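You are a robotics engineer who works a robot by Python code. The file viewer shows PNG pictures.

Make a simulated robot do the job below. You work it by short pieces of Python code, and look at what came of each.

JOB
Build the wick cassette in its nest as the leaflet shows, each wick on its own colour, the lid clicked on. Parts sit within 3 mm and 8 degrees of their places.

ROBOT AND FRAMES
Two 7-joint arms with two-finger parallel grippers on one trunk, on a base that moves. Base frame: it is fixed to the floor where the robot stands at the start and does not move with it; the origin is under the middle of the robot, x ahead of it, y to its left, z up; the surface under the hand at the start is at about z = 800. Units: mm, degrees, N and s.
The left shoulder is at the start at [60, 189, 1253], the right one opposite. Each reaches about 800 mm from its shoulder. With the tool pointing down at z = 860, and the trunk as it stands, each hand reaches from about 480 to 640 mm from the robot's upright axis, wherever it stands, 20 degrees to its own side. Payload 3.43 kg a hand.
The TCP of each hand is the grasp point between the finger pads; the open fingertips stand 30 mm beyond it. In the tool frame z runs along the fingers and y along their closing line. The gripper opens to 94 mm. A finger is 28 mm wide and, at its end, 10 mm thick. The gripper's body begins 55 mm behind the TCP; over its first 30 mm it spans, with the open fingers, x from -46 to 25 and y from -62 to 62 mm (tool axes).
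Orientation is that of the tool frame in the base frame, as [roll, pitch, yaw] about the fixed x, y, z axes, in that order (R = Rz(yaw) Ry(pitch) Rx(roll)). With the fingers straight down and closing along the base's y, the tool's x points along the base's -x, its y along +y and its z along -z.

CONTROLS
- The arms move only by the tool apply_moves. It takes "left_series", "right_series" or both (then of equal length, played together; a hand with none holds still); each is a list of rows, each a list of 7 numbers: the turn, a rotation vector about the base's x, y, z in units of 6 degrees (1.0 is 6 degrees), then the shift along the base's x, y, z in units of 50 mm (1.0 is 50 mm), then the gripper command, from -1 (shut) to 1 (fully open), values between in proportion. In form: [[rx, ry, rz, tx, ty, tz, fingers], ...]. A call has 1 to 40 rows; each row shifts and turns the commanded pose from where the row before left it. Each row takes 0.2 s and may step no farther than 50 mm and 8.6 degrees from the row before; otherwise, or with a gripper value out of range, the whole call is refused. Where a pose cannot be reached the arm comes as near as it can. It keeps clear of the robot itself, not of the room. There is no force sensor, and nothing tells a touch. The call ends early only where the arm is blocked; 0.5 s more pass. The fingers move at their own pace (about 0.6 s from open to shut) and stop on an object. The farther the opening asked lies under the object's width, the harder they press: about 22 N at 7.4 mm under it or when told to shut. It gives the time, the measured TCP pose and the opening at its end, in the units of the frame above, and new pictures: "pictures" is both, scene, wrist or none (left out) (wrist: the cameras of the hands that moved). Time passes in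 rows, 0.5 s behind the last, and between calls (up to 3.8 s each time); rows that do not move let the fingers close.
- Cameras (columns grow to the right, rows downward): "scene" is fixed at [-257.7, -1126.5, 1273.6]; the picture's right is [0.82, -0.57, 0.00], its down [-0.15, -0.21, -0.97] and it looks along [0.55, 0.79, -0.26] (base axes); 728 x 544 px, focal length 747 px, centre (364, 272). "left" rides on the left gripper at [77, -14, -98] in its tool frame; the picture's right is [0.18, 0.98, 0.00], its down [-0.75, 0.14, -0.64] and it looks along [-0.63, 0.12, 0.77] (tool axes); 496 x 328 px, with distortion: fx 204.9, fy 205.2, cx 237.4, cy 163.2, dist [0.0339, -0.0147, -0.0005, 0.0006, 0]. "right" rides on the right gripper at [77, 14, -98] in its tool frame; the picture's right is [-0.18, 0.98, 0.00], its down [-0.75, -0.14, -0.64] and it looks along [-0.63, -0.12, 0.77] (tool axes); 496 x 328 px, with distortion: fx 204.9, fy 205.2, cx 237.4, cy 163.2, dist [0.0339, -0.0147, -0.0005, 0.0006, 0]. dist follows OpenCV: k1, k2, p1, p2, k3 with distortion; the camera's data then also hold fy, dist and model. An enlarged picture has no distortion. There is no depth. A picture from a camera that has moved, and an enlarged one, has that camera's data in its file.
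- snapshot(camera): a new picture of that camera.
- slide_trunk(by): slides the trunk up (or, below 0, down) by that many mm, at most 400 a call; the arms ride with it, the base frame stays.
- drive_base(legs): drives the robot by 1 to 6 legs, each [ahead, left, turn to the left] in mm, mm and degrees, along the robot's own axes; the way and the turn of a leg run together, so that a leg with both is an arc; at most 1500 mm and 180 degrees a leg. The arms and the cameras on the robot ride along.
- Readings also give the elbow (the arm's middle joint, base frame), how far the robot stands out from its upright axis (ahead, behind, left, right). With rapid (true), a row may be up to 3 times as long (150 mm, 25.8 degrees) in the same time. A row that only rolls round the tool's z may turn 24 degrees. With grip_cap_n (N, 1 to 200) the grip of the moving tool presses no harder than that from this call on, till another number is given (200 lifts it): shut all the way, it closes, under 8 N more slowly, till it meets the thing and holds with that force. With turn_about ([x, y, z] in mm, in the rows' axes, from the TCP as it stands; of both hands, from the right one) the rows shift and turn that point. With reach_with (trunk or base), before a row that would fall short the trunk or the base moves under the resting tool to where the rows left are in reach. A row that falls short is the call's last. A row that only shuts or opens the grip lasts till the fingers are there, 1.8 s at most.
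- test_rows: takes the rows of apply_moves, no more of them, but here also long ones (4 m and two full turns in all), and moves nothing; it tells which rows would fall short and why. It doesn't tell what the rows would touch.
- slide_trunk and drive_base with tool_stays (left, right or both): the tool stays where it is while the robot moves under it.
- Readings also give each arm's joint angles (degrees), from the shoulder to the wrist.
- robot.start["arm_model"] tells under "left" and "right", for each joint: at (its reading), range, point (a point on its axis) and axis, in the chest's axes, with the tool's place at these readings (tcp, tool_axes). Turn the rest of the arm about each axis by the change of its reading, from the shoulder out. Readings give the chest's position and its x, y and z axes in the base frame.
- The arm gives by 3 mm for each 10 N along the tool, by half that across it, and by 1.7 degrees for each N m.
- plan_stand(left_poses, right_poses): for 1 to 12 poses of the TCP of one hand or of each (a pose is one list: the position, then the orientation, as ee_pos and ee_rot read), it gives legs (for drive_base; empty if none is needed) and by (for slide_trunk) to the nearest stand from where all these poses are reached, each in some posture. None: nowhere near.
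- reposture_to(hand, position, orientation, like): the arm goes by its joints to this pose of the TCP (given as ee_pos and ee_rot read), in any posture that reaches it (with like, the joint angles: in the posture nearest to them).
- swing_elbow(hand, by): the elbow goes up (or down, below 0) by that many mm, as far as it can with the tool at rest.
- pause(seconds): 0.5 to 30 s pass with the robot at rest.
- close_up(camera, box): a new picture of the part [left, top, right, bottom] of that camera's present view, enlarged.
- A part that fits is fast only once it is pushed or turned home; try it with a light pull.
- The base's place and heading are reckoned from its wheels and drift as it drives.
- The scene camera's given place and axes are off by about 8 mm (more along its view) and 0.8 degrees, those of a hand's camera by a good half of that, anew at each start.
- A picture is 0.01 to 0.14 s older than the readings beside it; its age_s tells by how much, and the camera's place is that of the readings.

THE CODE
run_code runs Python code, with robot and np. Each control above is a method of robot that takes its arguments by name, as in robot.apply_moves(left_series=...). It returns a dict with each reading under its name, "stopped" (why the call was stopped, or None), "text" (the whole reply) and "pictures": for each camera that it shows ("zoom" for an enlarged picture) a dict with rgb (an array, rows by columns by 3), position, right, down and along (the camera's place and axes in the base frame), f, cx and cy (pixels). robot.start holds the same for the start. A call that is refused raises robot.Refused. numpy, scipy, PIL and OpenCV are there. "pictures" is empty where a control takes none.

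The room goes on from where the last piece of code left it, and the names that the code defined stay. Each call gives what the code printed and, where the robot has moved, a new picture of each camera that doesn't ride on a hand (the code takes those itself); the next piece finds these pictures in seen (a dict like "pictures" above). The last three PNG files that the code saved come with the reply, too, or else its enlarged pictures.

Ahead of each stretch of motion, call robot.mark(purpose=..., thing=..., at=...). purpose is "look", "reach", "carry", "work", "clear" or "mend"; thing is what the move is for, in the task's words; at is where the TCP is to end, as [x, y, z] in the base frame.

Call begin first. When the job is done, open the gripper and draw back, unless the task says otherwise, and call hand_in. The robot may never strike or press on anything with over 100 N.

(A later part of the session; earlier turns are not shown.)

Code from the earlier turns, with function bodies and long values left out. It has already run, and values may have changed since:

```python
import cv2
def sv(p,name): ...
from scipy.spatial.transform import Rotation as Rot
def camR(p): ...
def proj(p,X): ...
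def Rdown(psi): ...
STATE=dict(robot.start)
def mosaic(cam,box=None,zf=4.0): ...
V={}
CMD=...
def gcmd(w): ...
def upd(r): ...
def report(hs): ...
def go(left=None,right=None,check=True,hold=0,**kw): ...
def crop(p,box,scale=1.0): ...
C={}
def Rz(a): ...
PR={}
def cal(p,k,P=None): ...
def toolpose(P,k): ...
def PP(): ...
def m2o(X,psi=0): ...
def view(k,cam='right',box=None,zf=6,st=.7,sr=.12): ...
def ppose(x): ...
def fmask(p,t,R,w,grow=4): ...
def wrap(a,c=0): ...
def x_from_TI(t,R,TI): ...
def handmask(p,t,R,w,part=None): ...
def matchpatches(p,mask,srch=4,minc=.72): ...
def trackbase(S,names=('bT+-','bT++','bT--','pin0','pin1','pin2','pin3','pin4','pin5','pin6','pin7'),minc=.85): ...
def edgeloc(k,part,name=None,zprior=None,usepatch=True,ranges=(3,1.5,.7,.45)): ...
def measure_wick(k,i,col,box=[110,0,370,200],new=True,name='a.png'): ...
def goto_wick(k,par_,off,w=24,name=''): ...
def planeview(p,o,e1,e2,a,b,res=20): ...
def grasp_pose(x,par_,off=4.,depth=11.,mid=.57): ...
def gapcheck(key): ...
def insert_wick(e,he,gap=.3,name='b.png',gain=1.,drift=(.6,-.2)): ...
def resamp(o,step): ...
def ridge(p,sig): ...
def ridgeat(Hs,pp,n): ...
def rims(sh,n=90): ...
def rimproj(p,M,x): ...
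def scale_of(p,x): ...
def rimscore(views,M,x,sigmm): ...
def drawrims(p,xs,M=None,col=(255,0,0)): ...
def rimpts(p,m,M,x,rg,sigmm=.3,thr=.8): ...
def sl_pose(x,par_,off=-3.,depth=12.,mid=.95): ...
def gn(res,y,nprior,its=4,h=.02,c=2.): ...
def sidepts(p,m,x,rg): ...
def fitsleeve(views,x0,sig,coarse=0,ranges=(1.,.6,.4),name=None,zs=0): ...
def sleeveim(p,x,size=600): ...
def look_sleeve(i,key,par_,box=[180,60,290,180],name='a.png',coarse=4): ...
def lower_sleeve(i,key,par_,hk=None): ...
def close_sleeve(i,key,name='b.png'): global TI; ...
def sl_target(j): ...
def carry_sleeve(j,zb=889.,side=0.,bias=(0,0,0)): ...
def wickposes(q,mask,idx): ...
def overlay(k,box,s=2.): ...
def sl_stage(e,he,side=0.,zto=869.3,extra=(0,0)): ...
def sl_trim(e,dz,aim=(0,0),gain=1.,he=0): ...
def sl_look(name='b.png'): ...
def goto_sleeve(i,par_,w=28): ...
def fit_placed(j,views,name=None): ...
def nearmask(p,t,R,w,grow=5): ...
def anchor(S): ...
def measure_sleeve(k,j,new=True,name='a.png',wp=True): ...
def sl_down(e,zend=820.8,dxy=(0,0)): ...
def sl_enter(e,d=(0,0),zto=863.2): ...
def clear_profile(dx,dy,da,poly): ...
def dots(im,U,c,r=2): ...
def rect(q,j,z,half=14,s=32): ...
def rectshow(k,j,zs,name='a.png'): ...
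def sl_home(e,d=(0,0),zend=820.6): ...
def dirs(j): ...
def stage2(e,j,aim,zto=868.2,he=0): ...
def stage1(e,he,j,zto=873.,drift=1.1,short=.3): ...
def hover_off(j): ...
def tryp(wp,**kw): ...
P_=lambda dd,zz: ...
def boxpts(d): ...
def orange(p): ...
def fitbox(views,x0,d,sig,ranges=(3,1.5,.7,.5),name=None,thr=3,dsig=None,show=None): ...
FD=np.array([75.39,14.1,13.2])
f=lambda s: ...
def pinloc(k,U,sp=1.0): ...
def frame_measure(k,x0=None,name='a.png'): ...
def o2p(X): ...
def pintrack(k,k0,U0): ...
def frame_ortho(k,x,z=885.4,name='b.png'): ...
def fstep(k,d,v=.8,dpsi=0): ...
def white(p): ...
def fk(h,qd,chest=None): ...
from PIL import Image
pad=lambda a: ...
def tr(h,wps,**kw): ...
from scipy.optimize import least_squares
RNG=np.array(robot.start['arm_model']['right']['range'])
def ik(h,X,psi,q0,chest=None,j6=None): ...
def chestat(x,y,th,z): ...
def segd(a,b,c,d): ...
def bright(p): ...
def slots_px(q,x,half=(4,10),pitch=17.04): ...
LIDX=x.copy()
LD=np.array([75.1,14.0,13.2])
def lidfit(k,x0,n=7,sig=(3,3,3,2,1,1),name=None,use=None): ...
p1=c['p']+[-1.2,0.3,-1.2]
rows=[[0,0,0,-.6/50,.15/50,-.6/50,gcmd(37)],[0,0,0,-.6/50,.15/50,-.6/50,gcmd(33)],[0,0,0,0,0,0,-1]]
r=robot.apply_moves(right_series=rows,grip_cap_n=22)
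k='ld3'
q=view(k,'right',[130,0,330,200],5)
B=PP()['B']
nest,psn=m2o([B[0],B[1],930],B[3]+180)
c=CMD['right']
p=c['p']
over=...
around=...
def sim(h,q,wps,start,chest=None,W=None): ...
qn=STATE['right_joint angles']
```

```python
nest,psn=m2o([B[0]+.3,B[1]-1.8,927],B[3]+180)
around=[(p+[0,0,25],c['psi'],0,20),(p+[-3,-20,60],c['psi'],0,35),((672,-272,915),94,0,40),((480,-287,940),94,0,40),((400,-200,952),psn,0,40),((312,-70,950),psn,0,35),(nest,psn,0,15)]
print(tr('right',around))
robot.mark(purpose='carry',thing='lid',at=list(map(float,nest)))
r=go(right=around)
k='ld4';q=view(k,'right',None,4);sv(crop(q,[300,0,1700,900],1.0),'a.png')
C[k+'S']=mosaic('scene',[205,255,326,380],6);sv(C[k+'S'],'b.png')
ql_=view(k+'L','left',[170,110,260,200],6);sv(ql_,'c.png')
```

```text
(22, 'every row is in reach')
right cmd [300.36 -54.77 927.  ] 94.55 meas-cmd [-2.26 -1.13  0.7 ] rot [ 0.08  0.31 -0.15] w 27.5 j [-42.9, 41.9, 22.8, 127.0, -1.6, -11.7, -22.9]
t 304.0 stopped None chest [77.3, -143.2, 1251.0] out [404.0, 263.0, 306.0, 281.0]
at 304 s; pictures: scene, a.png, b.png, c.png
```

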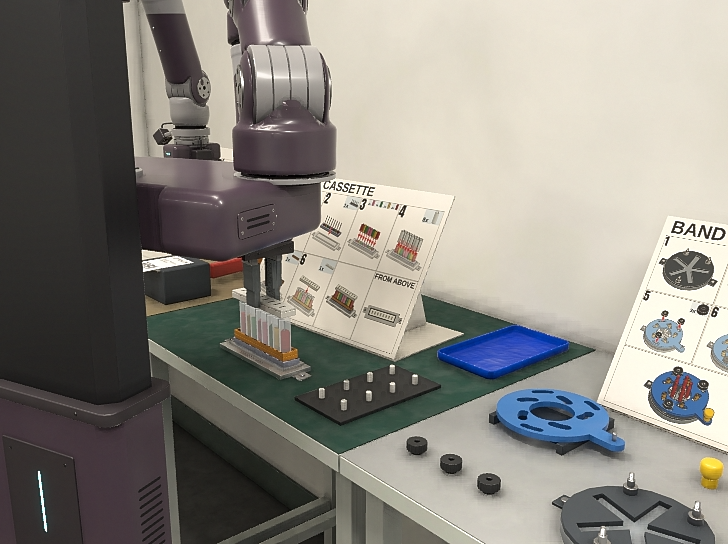

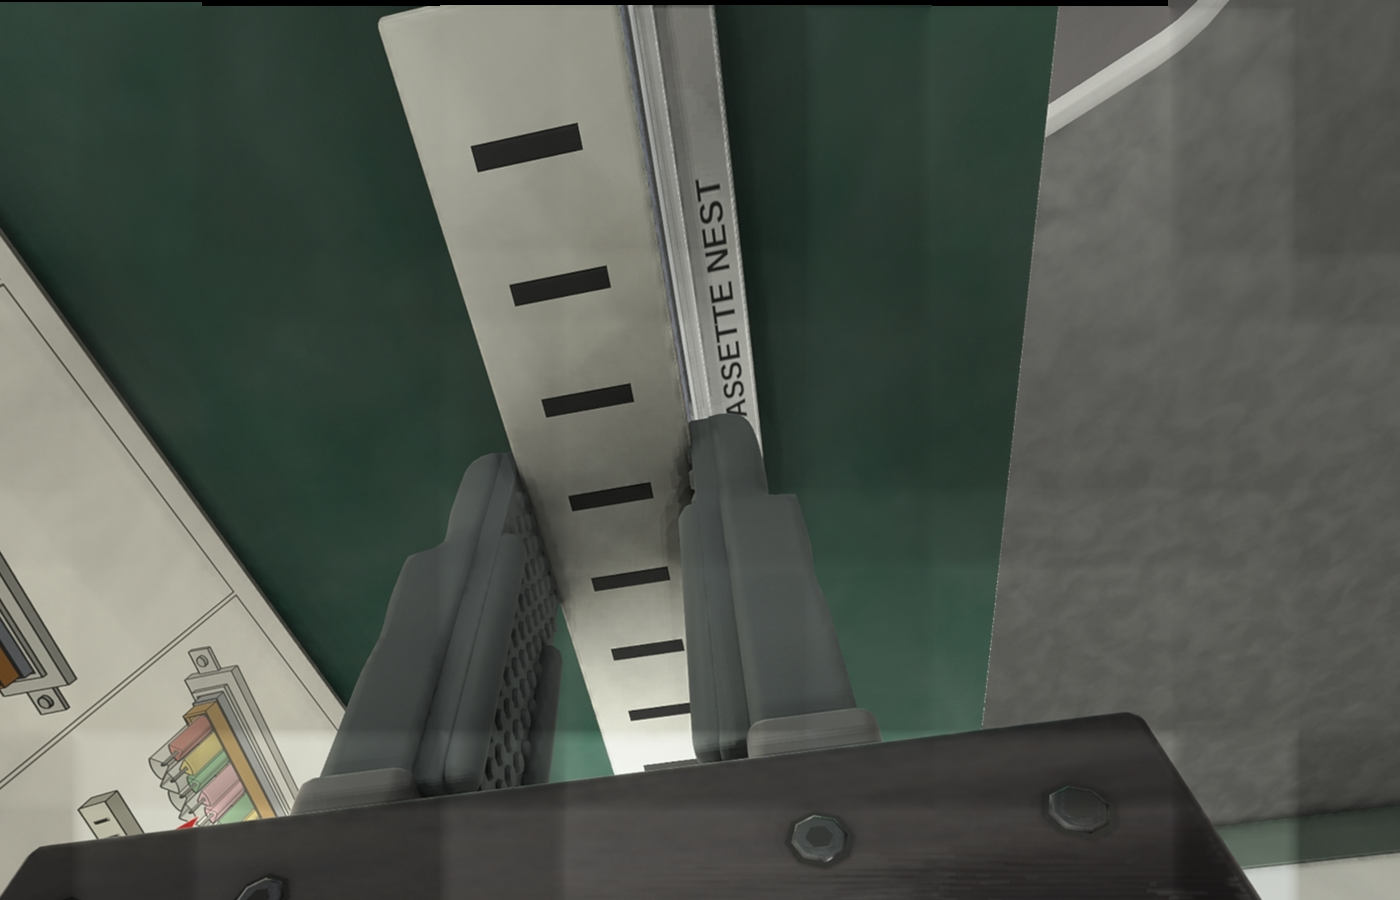

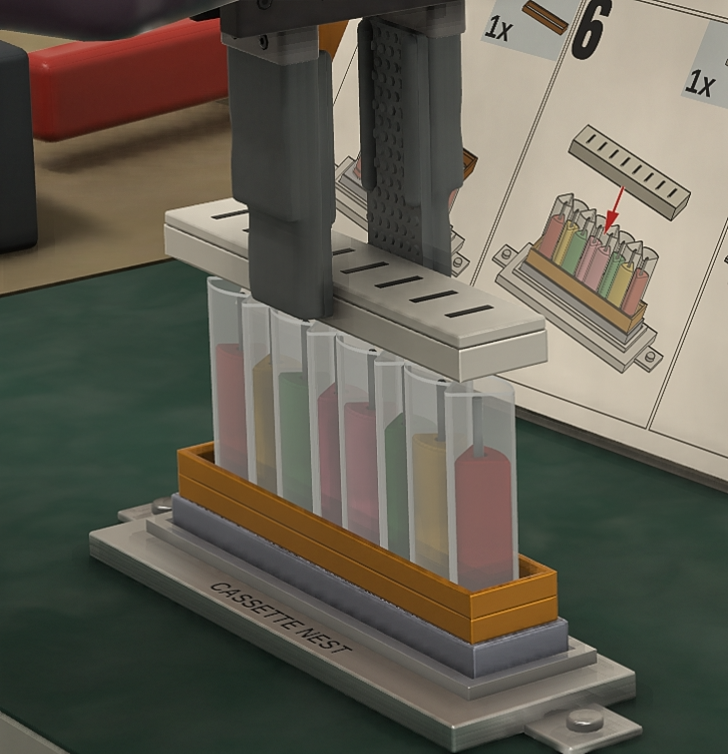

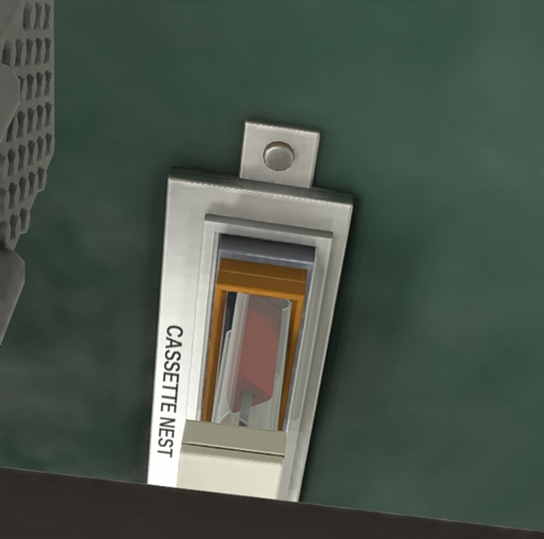

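```python
k='ld4';t,R=toolpose(PP(),k)
x0=x_from_TI(t,R,(np.array([-1.3,0,19.7]),np.diag([-1.,1,-1])));print(x0)
xl,TL=lidfit(k,x0,n=6)
q=cal(V[k],k)
xw=fitbox([(q,handmask(q,t,R,V[k]['w']),white(q))],xl,LD+[.1,.1,0],[.3,.3,.3,1,1,.3],name='a.png',ranges=(1.5,.7,.5))
O=matchpatches(q,handmask(q,t,R,V[k]['w'],t+(TL[0]+boxpts(LD)@TL[1].T)@R.T),5)
for X,uv,nm,cc in O:
    c_=(X-q['position'])@camR(q);print(nm,round(cc,2),np.round((c_[:2]/c_[2]-uv)*c_[2],2))
```

```text
[296.91 -53.12 907.93  94.56   0.08   0.31]
lid [295.97 -53.11 907.72  95.65   0.21   0.32] res px 5.4611714704865335 in tool [-1.38  0.94 19.92] rot [-0.   -0.14 -1.09]
box [296.55 -53.23 908.15  94.33  -0.81   0.46  75.2   14.1   13.2 ] n [124] med 0.07
text-36 0.95 [0.23 0.94]
text-27 0.97 [0.19 0.88]
L 0.85 [1.2  1.14]
L 0.91 [1.6  0.92]
L 0.89 [1.75 0.67]
L 0.9 [1.68 0.58]
L 0.91 [1.77 0.49]
L 0.94 [1.57 0.51]
L 0.92 [1.73 0.39]
L 0.94 [1.25 0.66]
L 0.96 [1.39 0.56]
L 0.95 [1.53 0.43]
L 0.94 [1.41 0.49]
L 0.94 [1.49 0.38]
at 304 s; pictures: a.png
```

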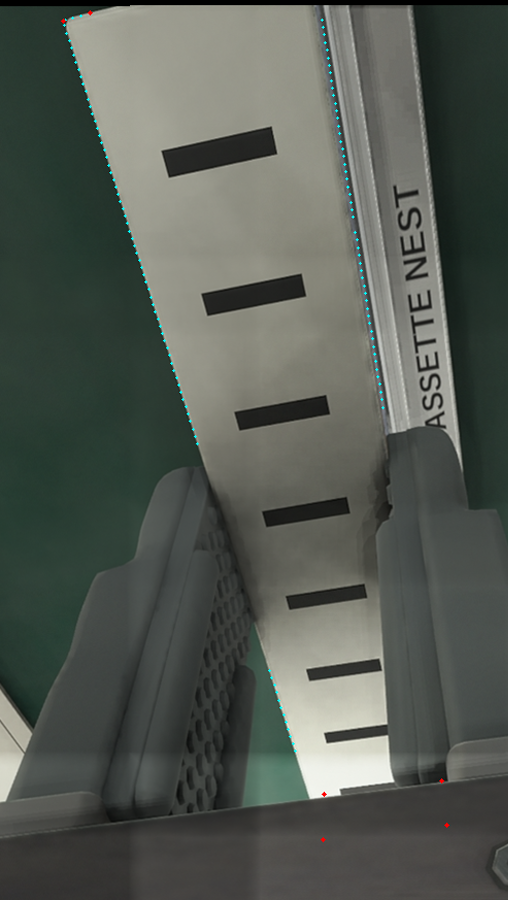

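```python
def lidfit(k,x0,n=5,sig=(3,3,3,2,1,1),verbose=True):
    q=cal(V[k],k);t,R=toolpose(PP(),k);x=np.array(x0[:6],float);idx=list(range(n))
    for it in range(4):
        U=slots_px(q,x,half=(5,8.5) if it==0 else (3,7.3))
        def res(y):
            tw,Rw=ppose(y);X=tw+np.array([[(i-3.5)*17.043,0,0] for i in idx])@Rw.T
            return np.r_[((proj(q,X)-np.array([U[i] for i in idx]))/.3).ravel(),(y-np.array(x0[:6]))/np.array(sig)]
        s=least_squares(res,x);x=s.x
    tw,Rw=ppose(x);TI=(R.T@(tw-t),R.T@Rw)
    if verbose: print('lid',x,'res px %.2f'%(np.abs(s.fun[:-6]).max()*.3),'in tool',TI[0],'rot',Rot.from_matrix(TI[1]@np.diag([-1,1,-1])).as_rotvec(degrees=True))
    return x,TI
TL0=(np.array([-1.3,0,19.7]),np.diag([-1.,1,-1]))
for kk in ('ld3','ld4'):
    t,R=toolpose(PP(),kk);xl,TL=lidfit(kk,x_from_TI(t,R,TL0))
def camloc(k,TL,st=1.5,sr=.15,show=True):
    PR[k+'_t'][0]=np.zeros(3);PR[k+'_r'][0]=np.zeros(3);y=np.zeros(6)
    for it in range(2):
        P=PP();q=cal(V[k],k);t,R=toolpose(P,k)
        O=matchpatches(q,handmask(q,t,R,V[k]['w'],t+(TL[0]+boxpts(LD)@TL[1].T)@R.T),5 if it==0 else 2)
        def res(y):
            Q=dict(P);Q[k+'_t']=y[:3];Q[k+'_r']=y[3:6];qq=cal(V[k],k,Q);r=[]
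            for X,uv,nm,c in O: cc=(X-qq['position'])@camR(qq);r.append((cc[:2]/cc[2]-uv)*cc[2]/(.2 if nm[0]=='t' else .6))
            return np.concatenate(r+[y[:3]/st,y[3:]/sr])
        s=least_squares(res,y);y=s.x;PR[k+'_t'][0]=y[:3].copy();PR[k+'_r'][0]=y[3:].copy()
    if show: print('camloc',y,[o[2] for o in O if o[2][0]=='t'],len(O),'res',np.round(s.fun[:4]*.2,2),'medL %.2f'%(np.median(np.abs(s.fun[4:-6]))*.6))
def lidrel(x,nm=''):
    B=PP()['B'];A=Rz(B[3]+90);tw,Rw=ppose(x);b=tw-LD[2]*Rw[:,2];e=A.T@(b-np.r_[B[:2],0])
    print(nm,'bottom across/along/z',e,'heading %.2f'%wrap(x[3]-B[3]-180),'tilt',x[4:6]);return e
camloc('ld4',TL)
t,R=toolpose(PP(),'ld4');xl,TL=lidfit('ld4',x_from_TI(t,R,TL));lidrel(xl,'wrist')
trackbase(C['ld4S'],names=('bT+-','bT++','bT--'),minc=.7)
qs=cal(C['ld4S'],'S')
xf=fitbox([(qs,None,orange(qs))],[B[0],B[1],833.5,B[3]+180,0,0],FD+[.12,.12,.1],[2,2,.05,1,.05,.05],name='c.png',ranges=(2,1,.6));lidrel(xf,'frame')
xs=fitbox([(qs,fmask(qs,t,R,27.5,4),bright(qs))],xl,LD+[.1,.1,.1],[2,2,.3,1,.2,.2],name='b.png',ranges=(2,1,.6));lidrel(xs,'scene')
```

```text
lid [698.19 -84.5  813.61  93.29  -0.18   0.29] res px 1.38 in tool [-1.21  0.3  19.57] rot [-0.    0.26 -0.13]
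lid [296.82 -53.13 907.9   94.44  -0.14   0.29] res px 0.04 in tool [-1.3   0.09 19.73] rot [-0.    0.21  0.12]
camloc [-0.26  1.02 -0.66 -0.01 -0.    0.1 ] ['text-36', 'text-27'] 14 res [-0.01  0.01 -0.03 -0.01] medL 0.04
lid [296.55 -52.11 907.24  94.54  -0.16   0.29] res px 0.04 in tool [-1.3   0.09 19.73] rot [-0.    0.23  0.12]
wrist bottom across/along/z [ -2.41  -0.81 894.04] heading -0.17 tilt [-0.16  0.29]
base shift [-0.23 -0.2   0.    0.15] n 2 med px 0.16
box [298.87 -50.03 833.5   94.87   0.04   0.    75.51  14.22  13.3 ] n [111] med 0.07
frame bottom across/along/z [  0.3   1.  820.3] heading -0.11 tilt [0.04 0.  ]
box [298.   -49.93 907.4   94.92  -0.3    0.27  75.2   14.1   13.3 ] n [81] med 0.11
scene bottom across/along/z [ -0.63   1.1  894.2 ] heading -0.06 tilt [-0.3   0.27]
at 304 s; pictures: c.png, b.png
```

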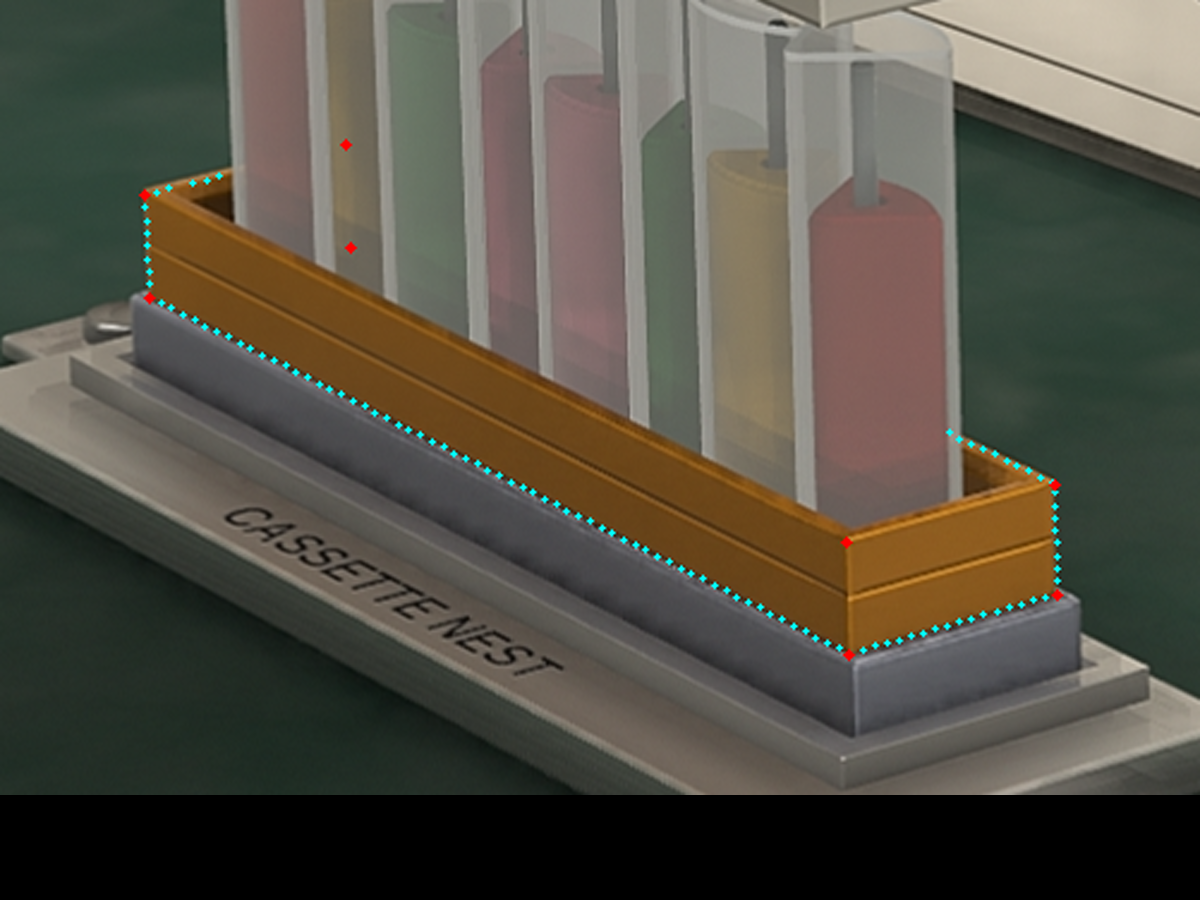

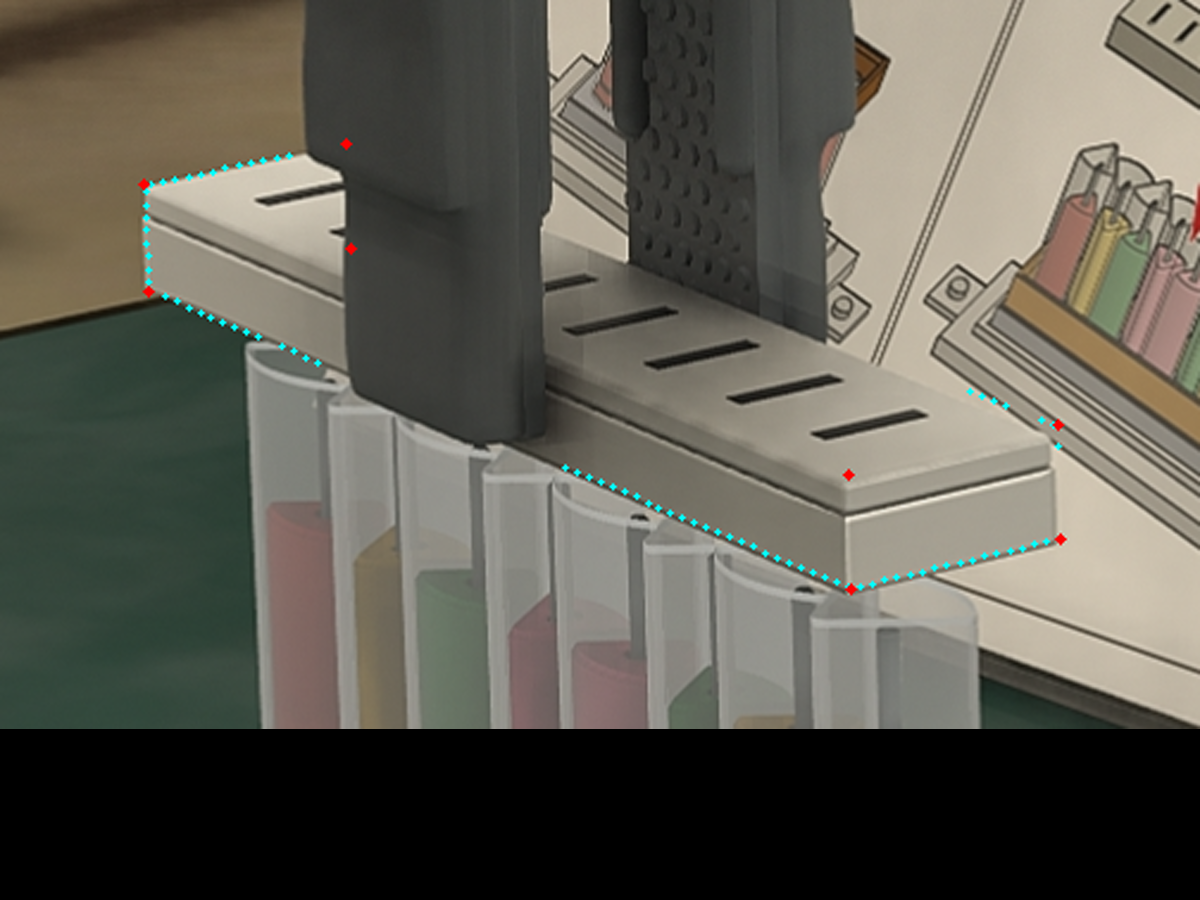

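```python
def scene_slots(S,x,idx=(0,1,2,3)):
    qs=cal(S,'S');tw,Rw=ppose(x);U=slots_px(qs,x,half=(6,8.5));D=[]
    for it in range(2):
        d=np.array([U[i]-proj(qs,tw+Rw@[(i-3.5)*17.043,0,0]) for i in idx]);m=d.mean(0);sc=scale_of(qs,tw)
        x2=x.copy();x2[:3]+=(qs['right']*m[0]+qs['down']*m[1])/sc;U=slots_px(qs,x2,half=(6,8.5))
    print('scene minus model (right, down) mm',np.round(d/sc,2).tolist());return m/sc
scene_slots(C['ld4S'],xl)
k='ld4L';qL=cal(V[k],k);P=PP()
xf0=np.array([B[0],B[1],833.5,B[3]+180,0,0])
im=crop(qL,[120,150,380,500],3.2);a=im['rgb'].copy()
def drawbox(a,p,x,d,col):
    tw,Rw=ppose(x);X=tw+boxpts(d)@Rw.T;U=proj(p,X)
    for i in range(8):
        for j in range(i):
            if (np.abs(boxpts(d)[i]-boxpts(d)[j])>1e-6).sum()==1: cv2.line(a,tuple(np.round(U[i]).astype(int)),tuple(np.round(U[j]).astype(int)),col,1,cv2.LINE_AA)
drawbox(a,im,xf0,FD,(0,255,255));drawbox(a,im,xl,FD,(255,0,255))
Image.fromarray(np.hstack([im['rgb'],a])).save('a.png')
```

```text
scene minus model (right, down) mm [[-0.21, -0.34], [-0.49, -0.38], [-0.2, -0.45], [-0.07, -0.59]]
at 304 s; pictures: a.png
```

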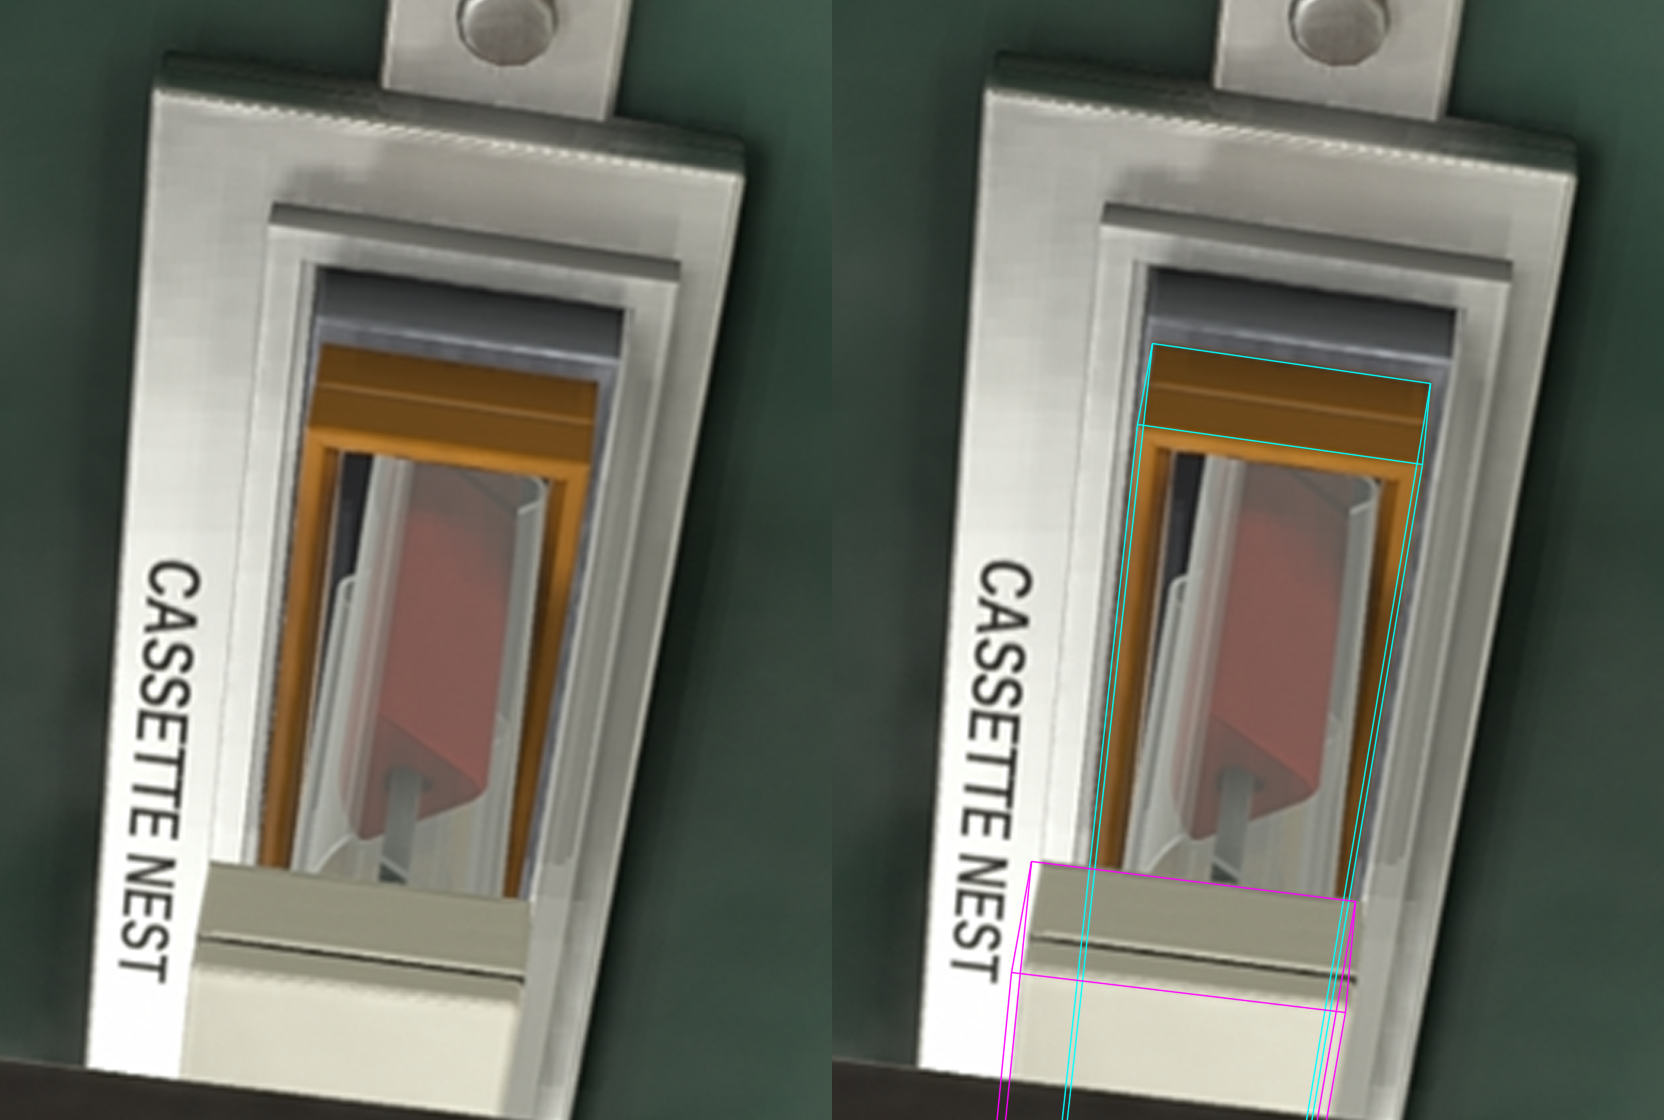

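```python
def lid_measure(k,TL):
    view(k,'right',None,4);C[k+'S']=mosaic('scene',[205,255,326,380],6);view(k+'L','left',[170,110,260,200],6)
    camloc(k,TL);t,R=toolpose(PP(),k);xl,TL2=lidfit(k,x_from_TI(t,R,TL));e=lidrel(xl,'wrist');m=scene_slots(C[k+'S'],xl)
    qL=cal(V[k+'L'],k+'L');im=crop(qL,[120,170,380,520],3.0);a=im['rgb'].copy()
    drawbox(a,im,xf0,FD,(0,255,255));drawbox(a,im,xl,FD,(255,0,255));Image.fromarray(np.hstack([im['rgb'],a])).save('a.png')
    sv(crop(C[k+'S'],[60,150,690,754],1.8),'b.png')
    return xl,TL2,e
A=Rz(PP()['B'][3]+90);c=CMD['right'];p1=c['p']+A@[2.2,.2,0]+[0,0,-6.2]
robot.mark(purpose='carry',thing='lid',at=list(map(float,p1)))
r=go(right=[(c['p']+A@[2.0,.2,0]+[0,0,-3.5],c['psi']+.1,0,1.4),(p1,c['psi']+.15,0,1.2)],ease=False)
xl,TL,e=lid_measure('ld5',TL)
```

```text
right cmd [302.54 -54.38 920.8 ] 94.7 meas-cmd [-0.24 -1.32  0.9 ] rot [ 0.08  0.31 -0.3 ] w 27.5 j [-42.2, 43.1, 23.2, 125.9, -1.5, -12.3, -23.8]
t 306.4 stopped None chest [77.5, -143.2, 1251.0] out [404.0, 263.0, 306.0, 281.0]
camloc [ 0.08  1.36 -1.41  0.02  0.    0.14] ['text-36', 'text-27'] 13 res [-0.02 -0.   -0.05 -0.02] medL 0.06
lid [299.97 -51.61 900.76  94.6   -0.15   0.29] res px 0.11 in tool [-1.29  0.12 19.72] rot [-0.    0.24  0.1 ]
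wrist bottom across/along/z [  1.19  -0.7  887.56] heading -0.38 tilt [-0.15  0.29]
scene minus model (right, down) mm [[-0.04, -0.19], [-0.15, -0.25], [-0.04, -0.34], [0.05, -0.49]]
at 306 s; pictures: scene, a.png, b.png
```

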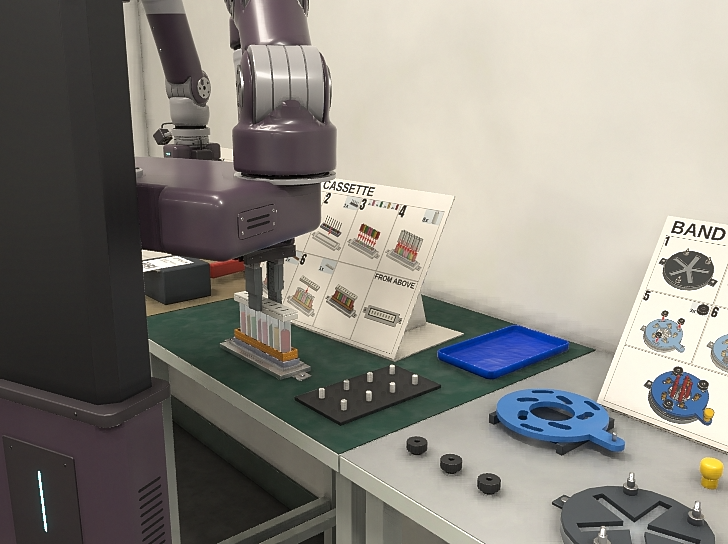

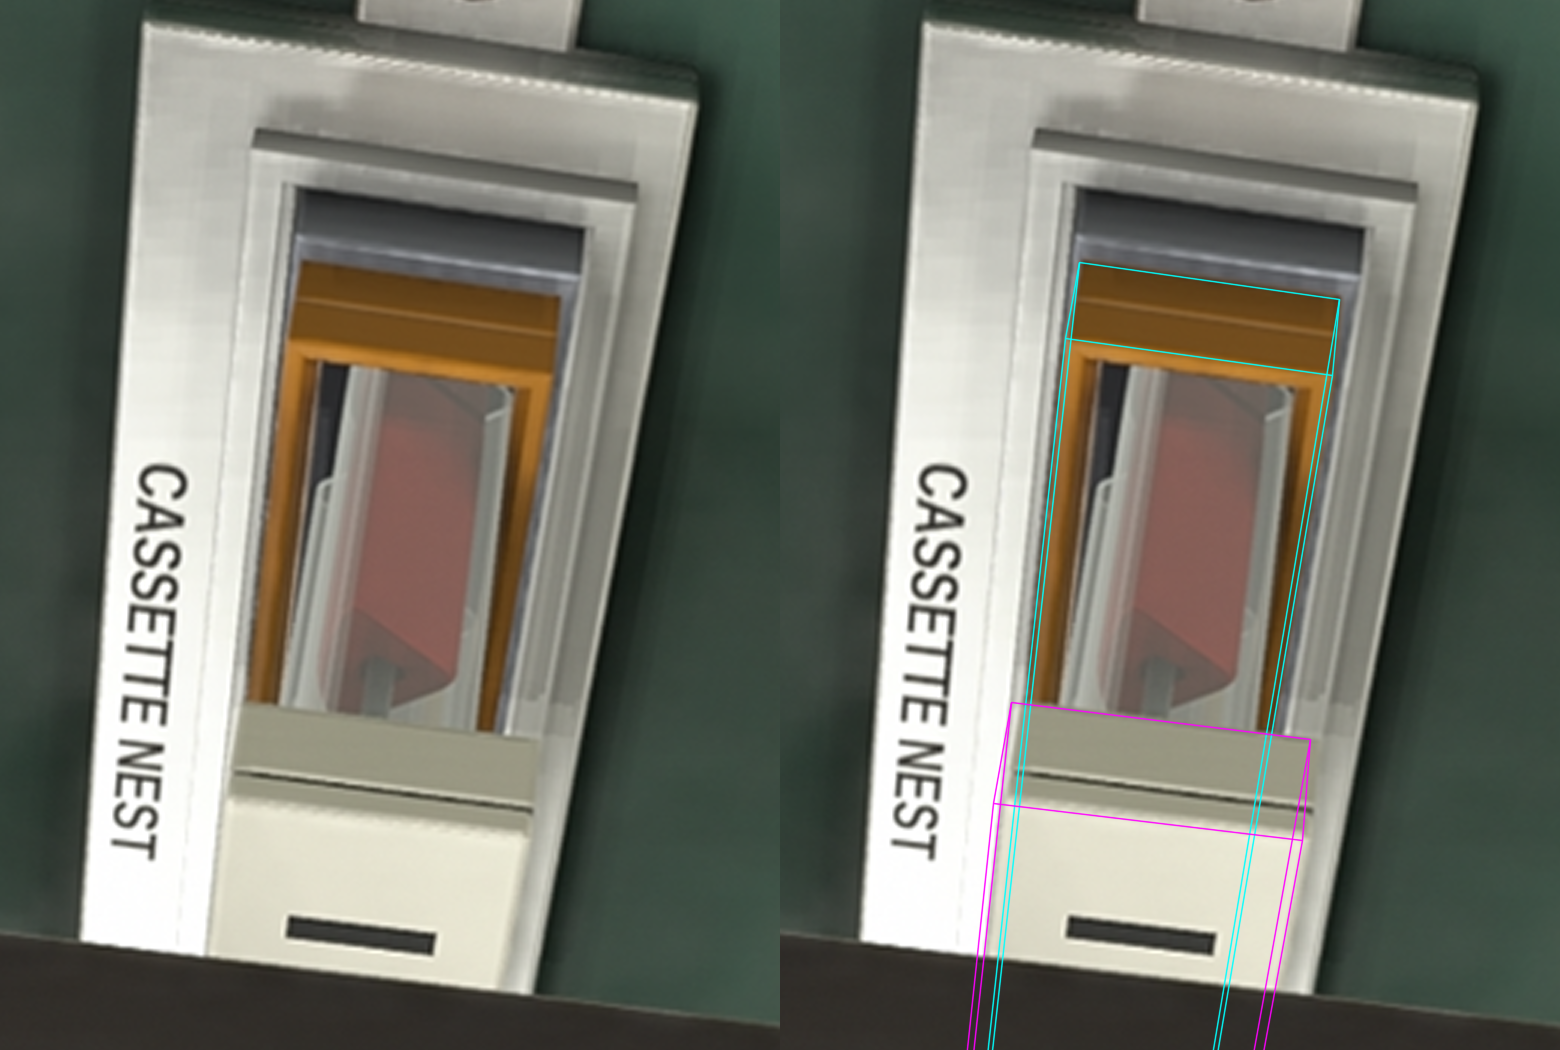

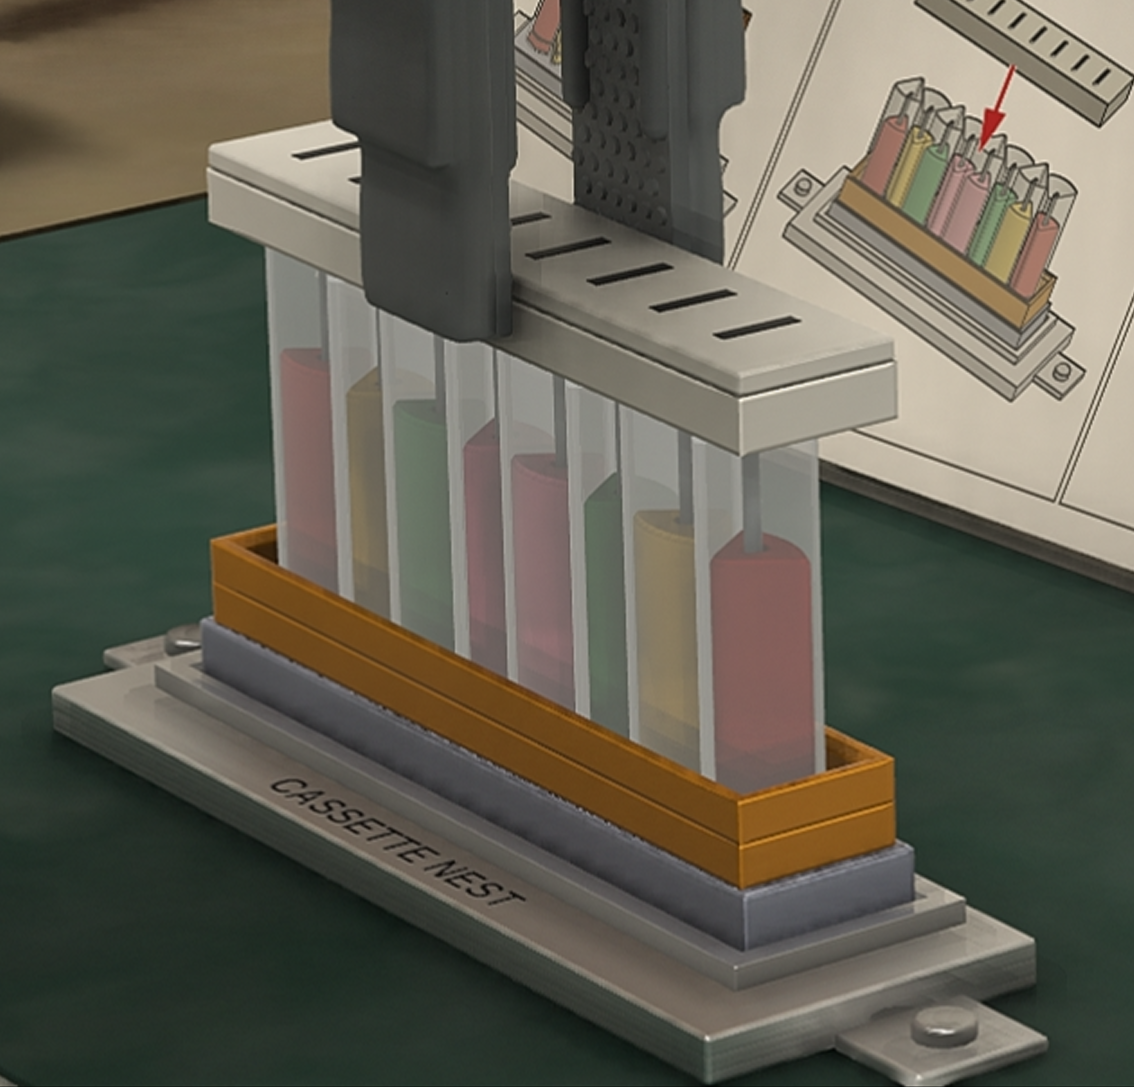

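```python
c=CMD['right'];p1=c['p']+A@[-1.1,0,0]+[0,0,-.8]
robot.mark(purpose='carry',thing='lid',at=list(map(float,p1)))
r=go(right=[(p1,c['psi']+.3,0,.4)],ease=False)
xl,TL,e=lid_measure('ld6',TL)
```

```text
right cmd [301.44 -54.47 920.  ] 95.0 meas-cmd [-1.64 -1.93  1.1 ] rot [ 0.17  0.32 -0.1 ] w 27.5 j [-42.5, 43.2, 23.2, 125.9, -1.4, -12.4, -24.0]
t 307.3 stopped None chest [77.5, -143.2, 1251.0] out [404.0, 263.0, 306.0, 281.0]
camloc [ 0.56  0.4  -1.48 -0.03 -0.01  0.14] ['text-36', 'text-27'] 13 res [-0.02 -0.   -0.04 -0.02] medL 0.04
lid [298.93 -52.35 900.21  95.09  -0.1    0.28] res px 0.08 in tool [-1.3   0.12 19.72] rot [-0.    0.24  0.11]
wrist bottom across/along/z [  0.09  -1.33 887.01] heading 0.11 tilt [-0.1   0.28]
scene minus model (right, down) mm [[0.17, -0.45], [0.03, -0.47], [0.14, -0.53], [0.04, -0.61]]
at 307 s; pictures: scene, a.png, b.png
```

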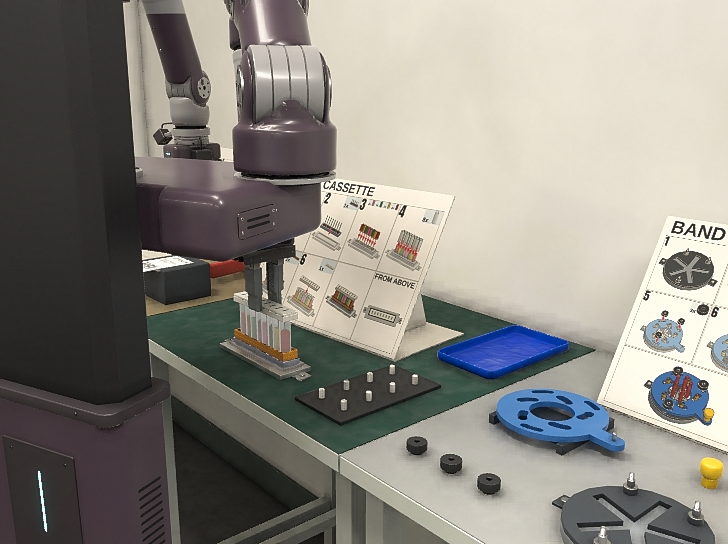

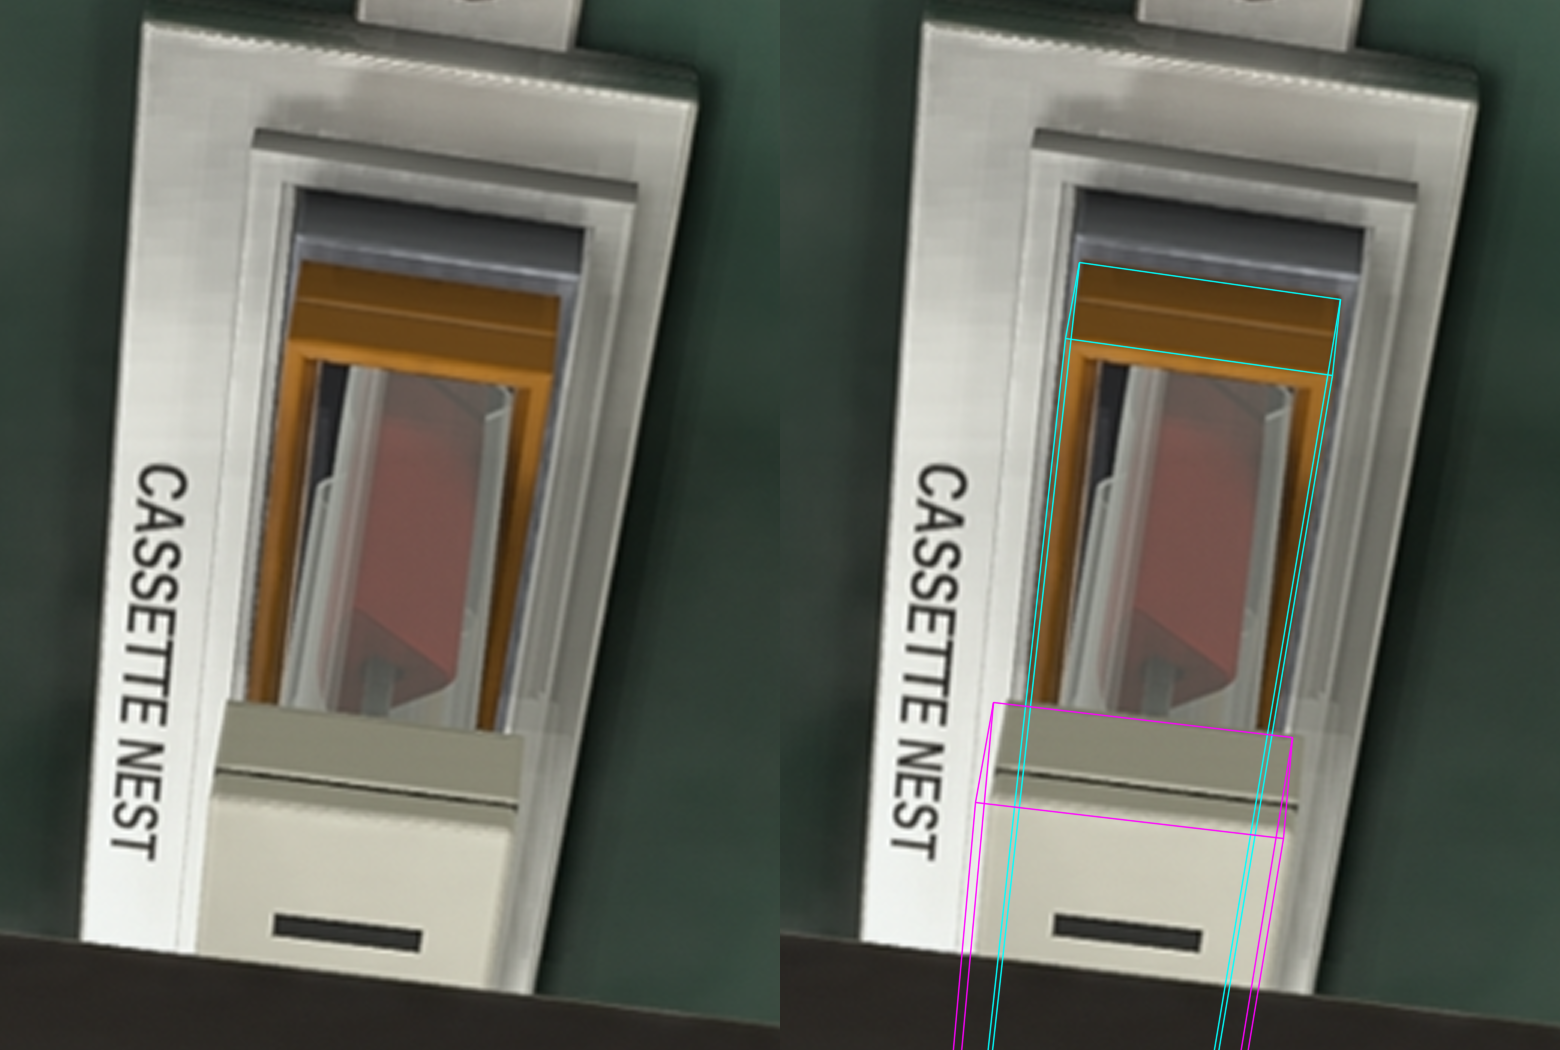

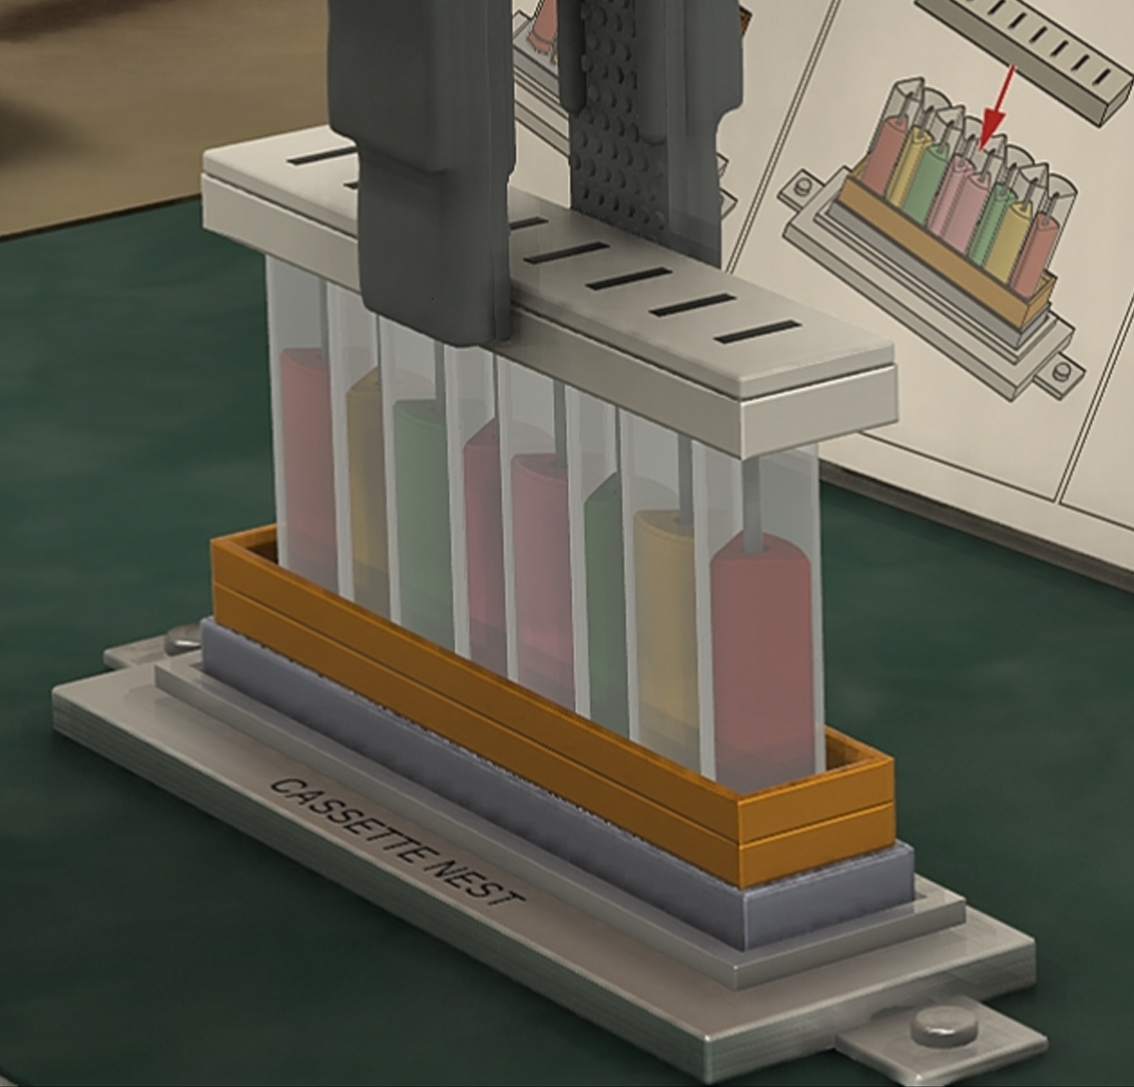

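```python
c=CMD['right'];p1=c['p']+A@[0,.4,0]+[0,0,-6]
robot.mark(purpose='carry',thing='lid',at=list(map(float,p1)))
r=go(right=[(p1,c['psi'],0,1.0)],ease=False)
xl,TL,e=lid_measure('ld7',TL)
trackbase(C['ld7S'],names=('bT+-','bT++','bT--'),minc=.7)
```

```text
right cmd [301.41 -54.08 914.  ] 95.0 meas-cmd [-0.81 -0.42 -0.7 ] rot [ 0.07  0.41 -0.1 ] w 27.5 j [-42.6, 44.6, 23.6, 124.7, -1.5, -12.9, -23.8]
t 309.2 stopped None chest [77.4, -143.2, 1251.0] out [404.0, 263.0, 306.0, 281.0]
camloc [ 0.2   0.43 -0.63 -0.01 -0.02  0.14] ['text-36', 'text-27'] 11 res [-0.02 -0.01 -0.04 -0.02] medL 0.06
lid [298.15 -51.54 893.56  95.12  -0.21   0.36] res px 0.09 in tool [-1.29  0.14 19.74] rot [-0.    0.26  0.08]
wrist bottom across/along/z [ -0.63  -0.49 880.36] heading 0.14 tilt [-0.21  0.36]
scene minus model (right, down) mm [[-0.22, -0.12], [-0.27, -0.19], [-0.22, -0.28], [-0.09, -0.43]]
base shift [-0.38 -0.78  0.    0.23] n 2 med px 0.08
at 309 s; pictures: scene, a.png, b.png
```

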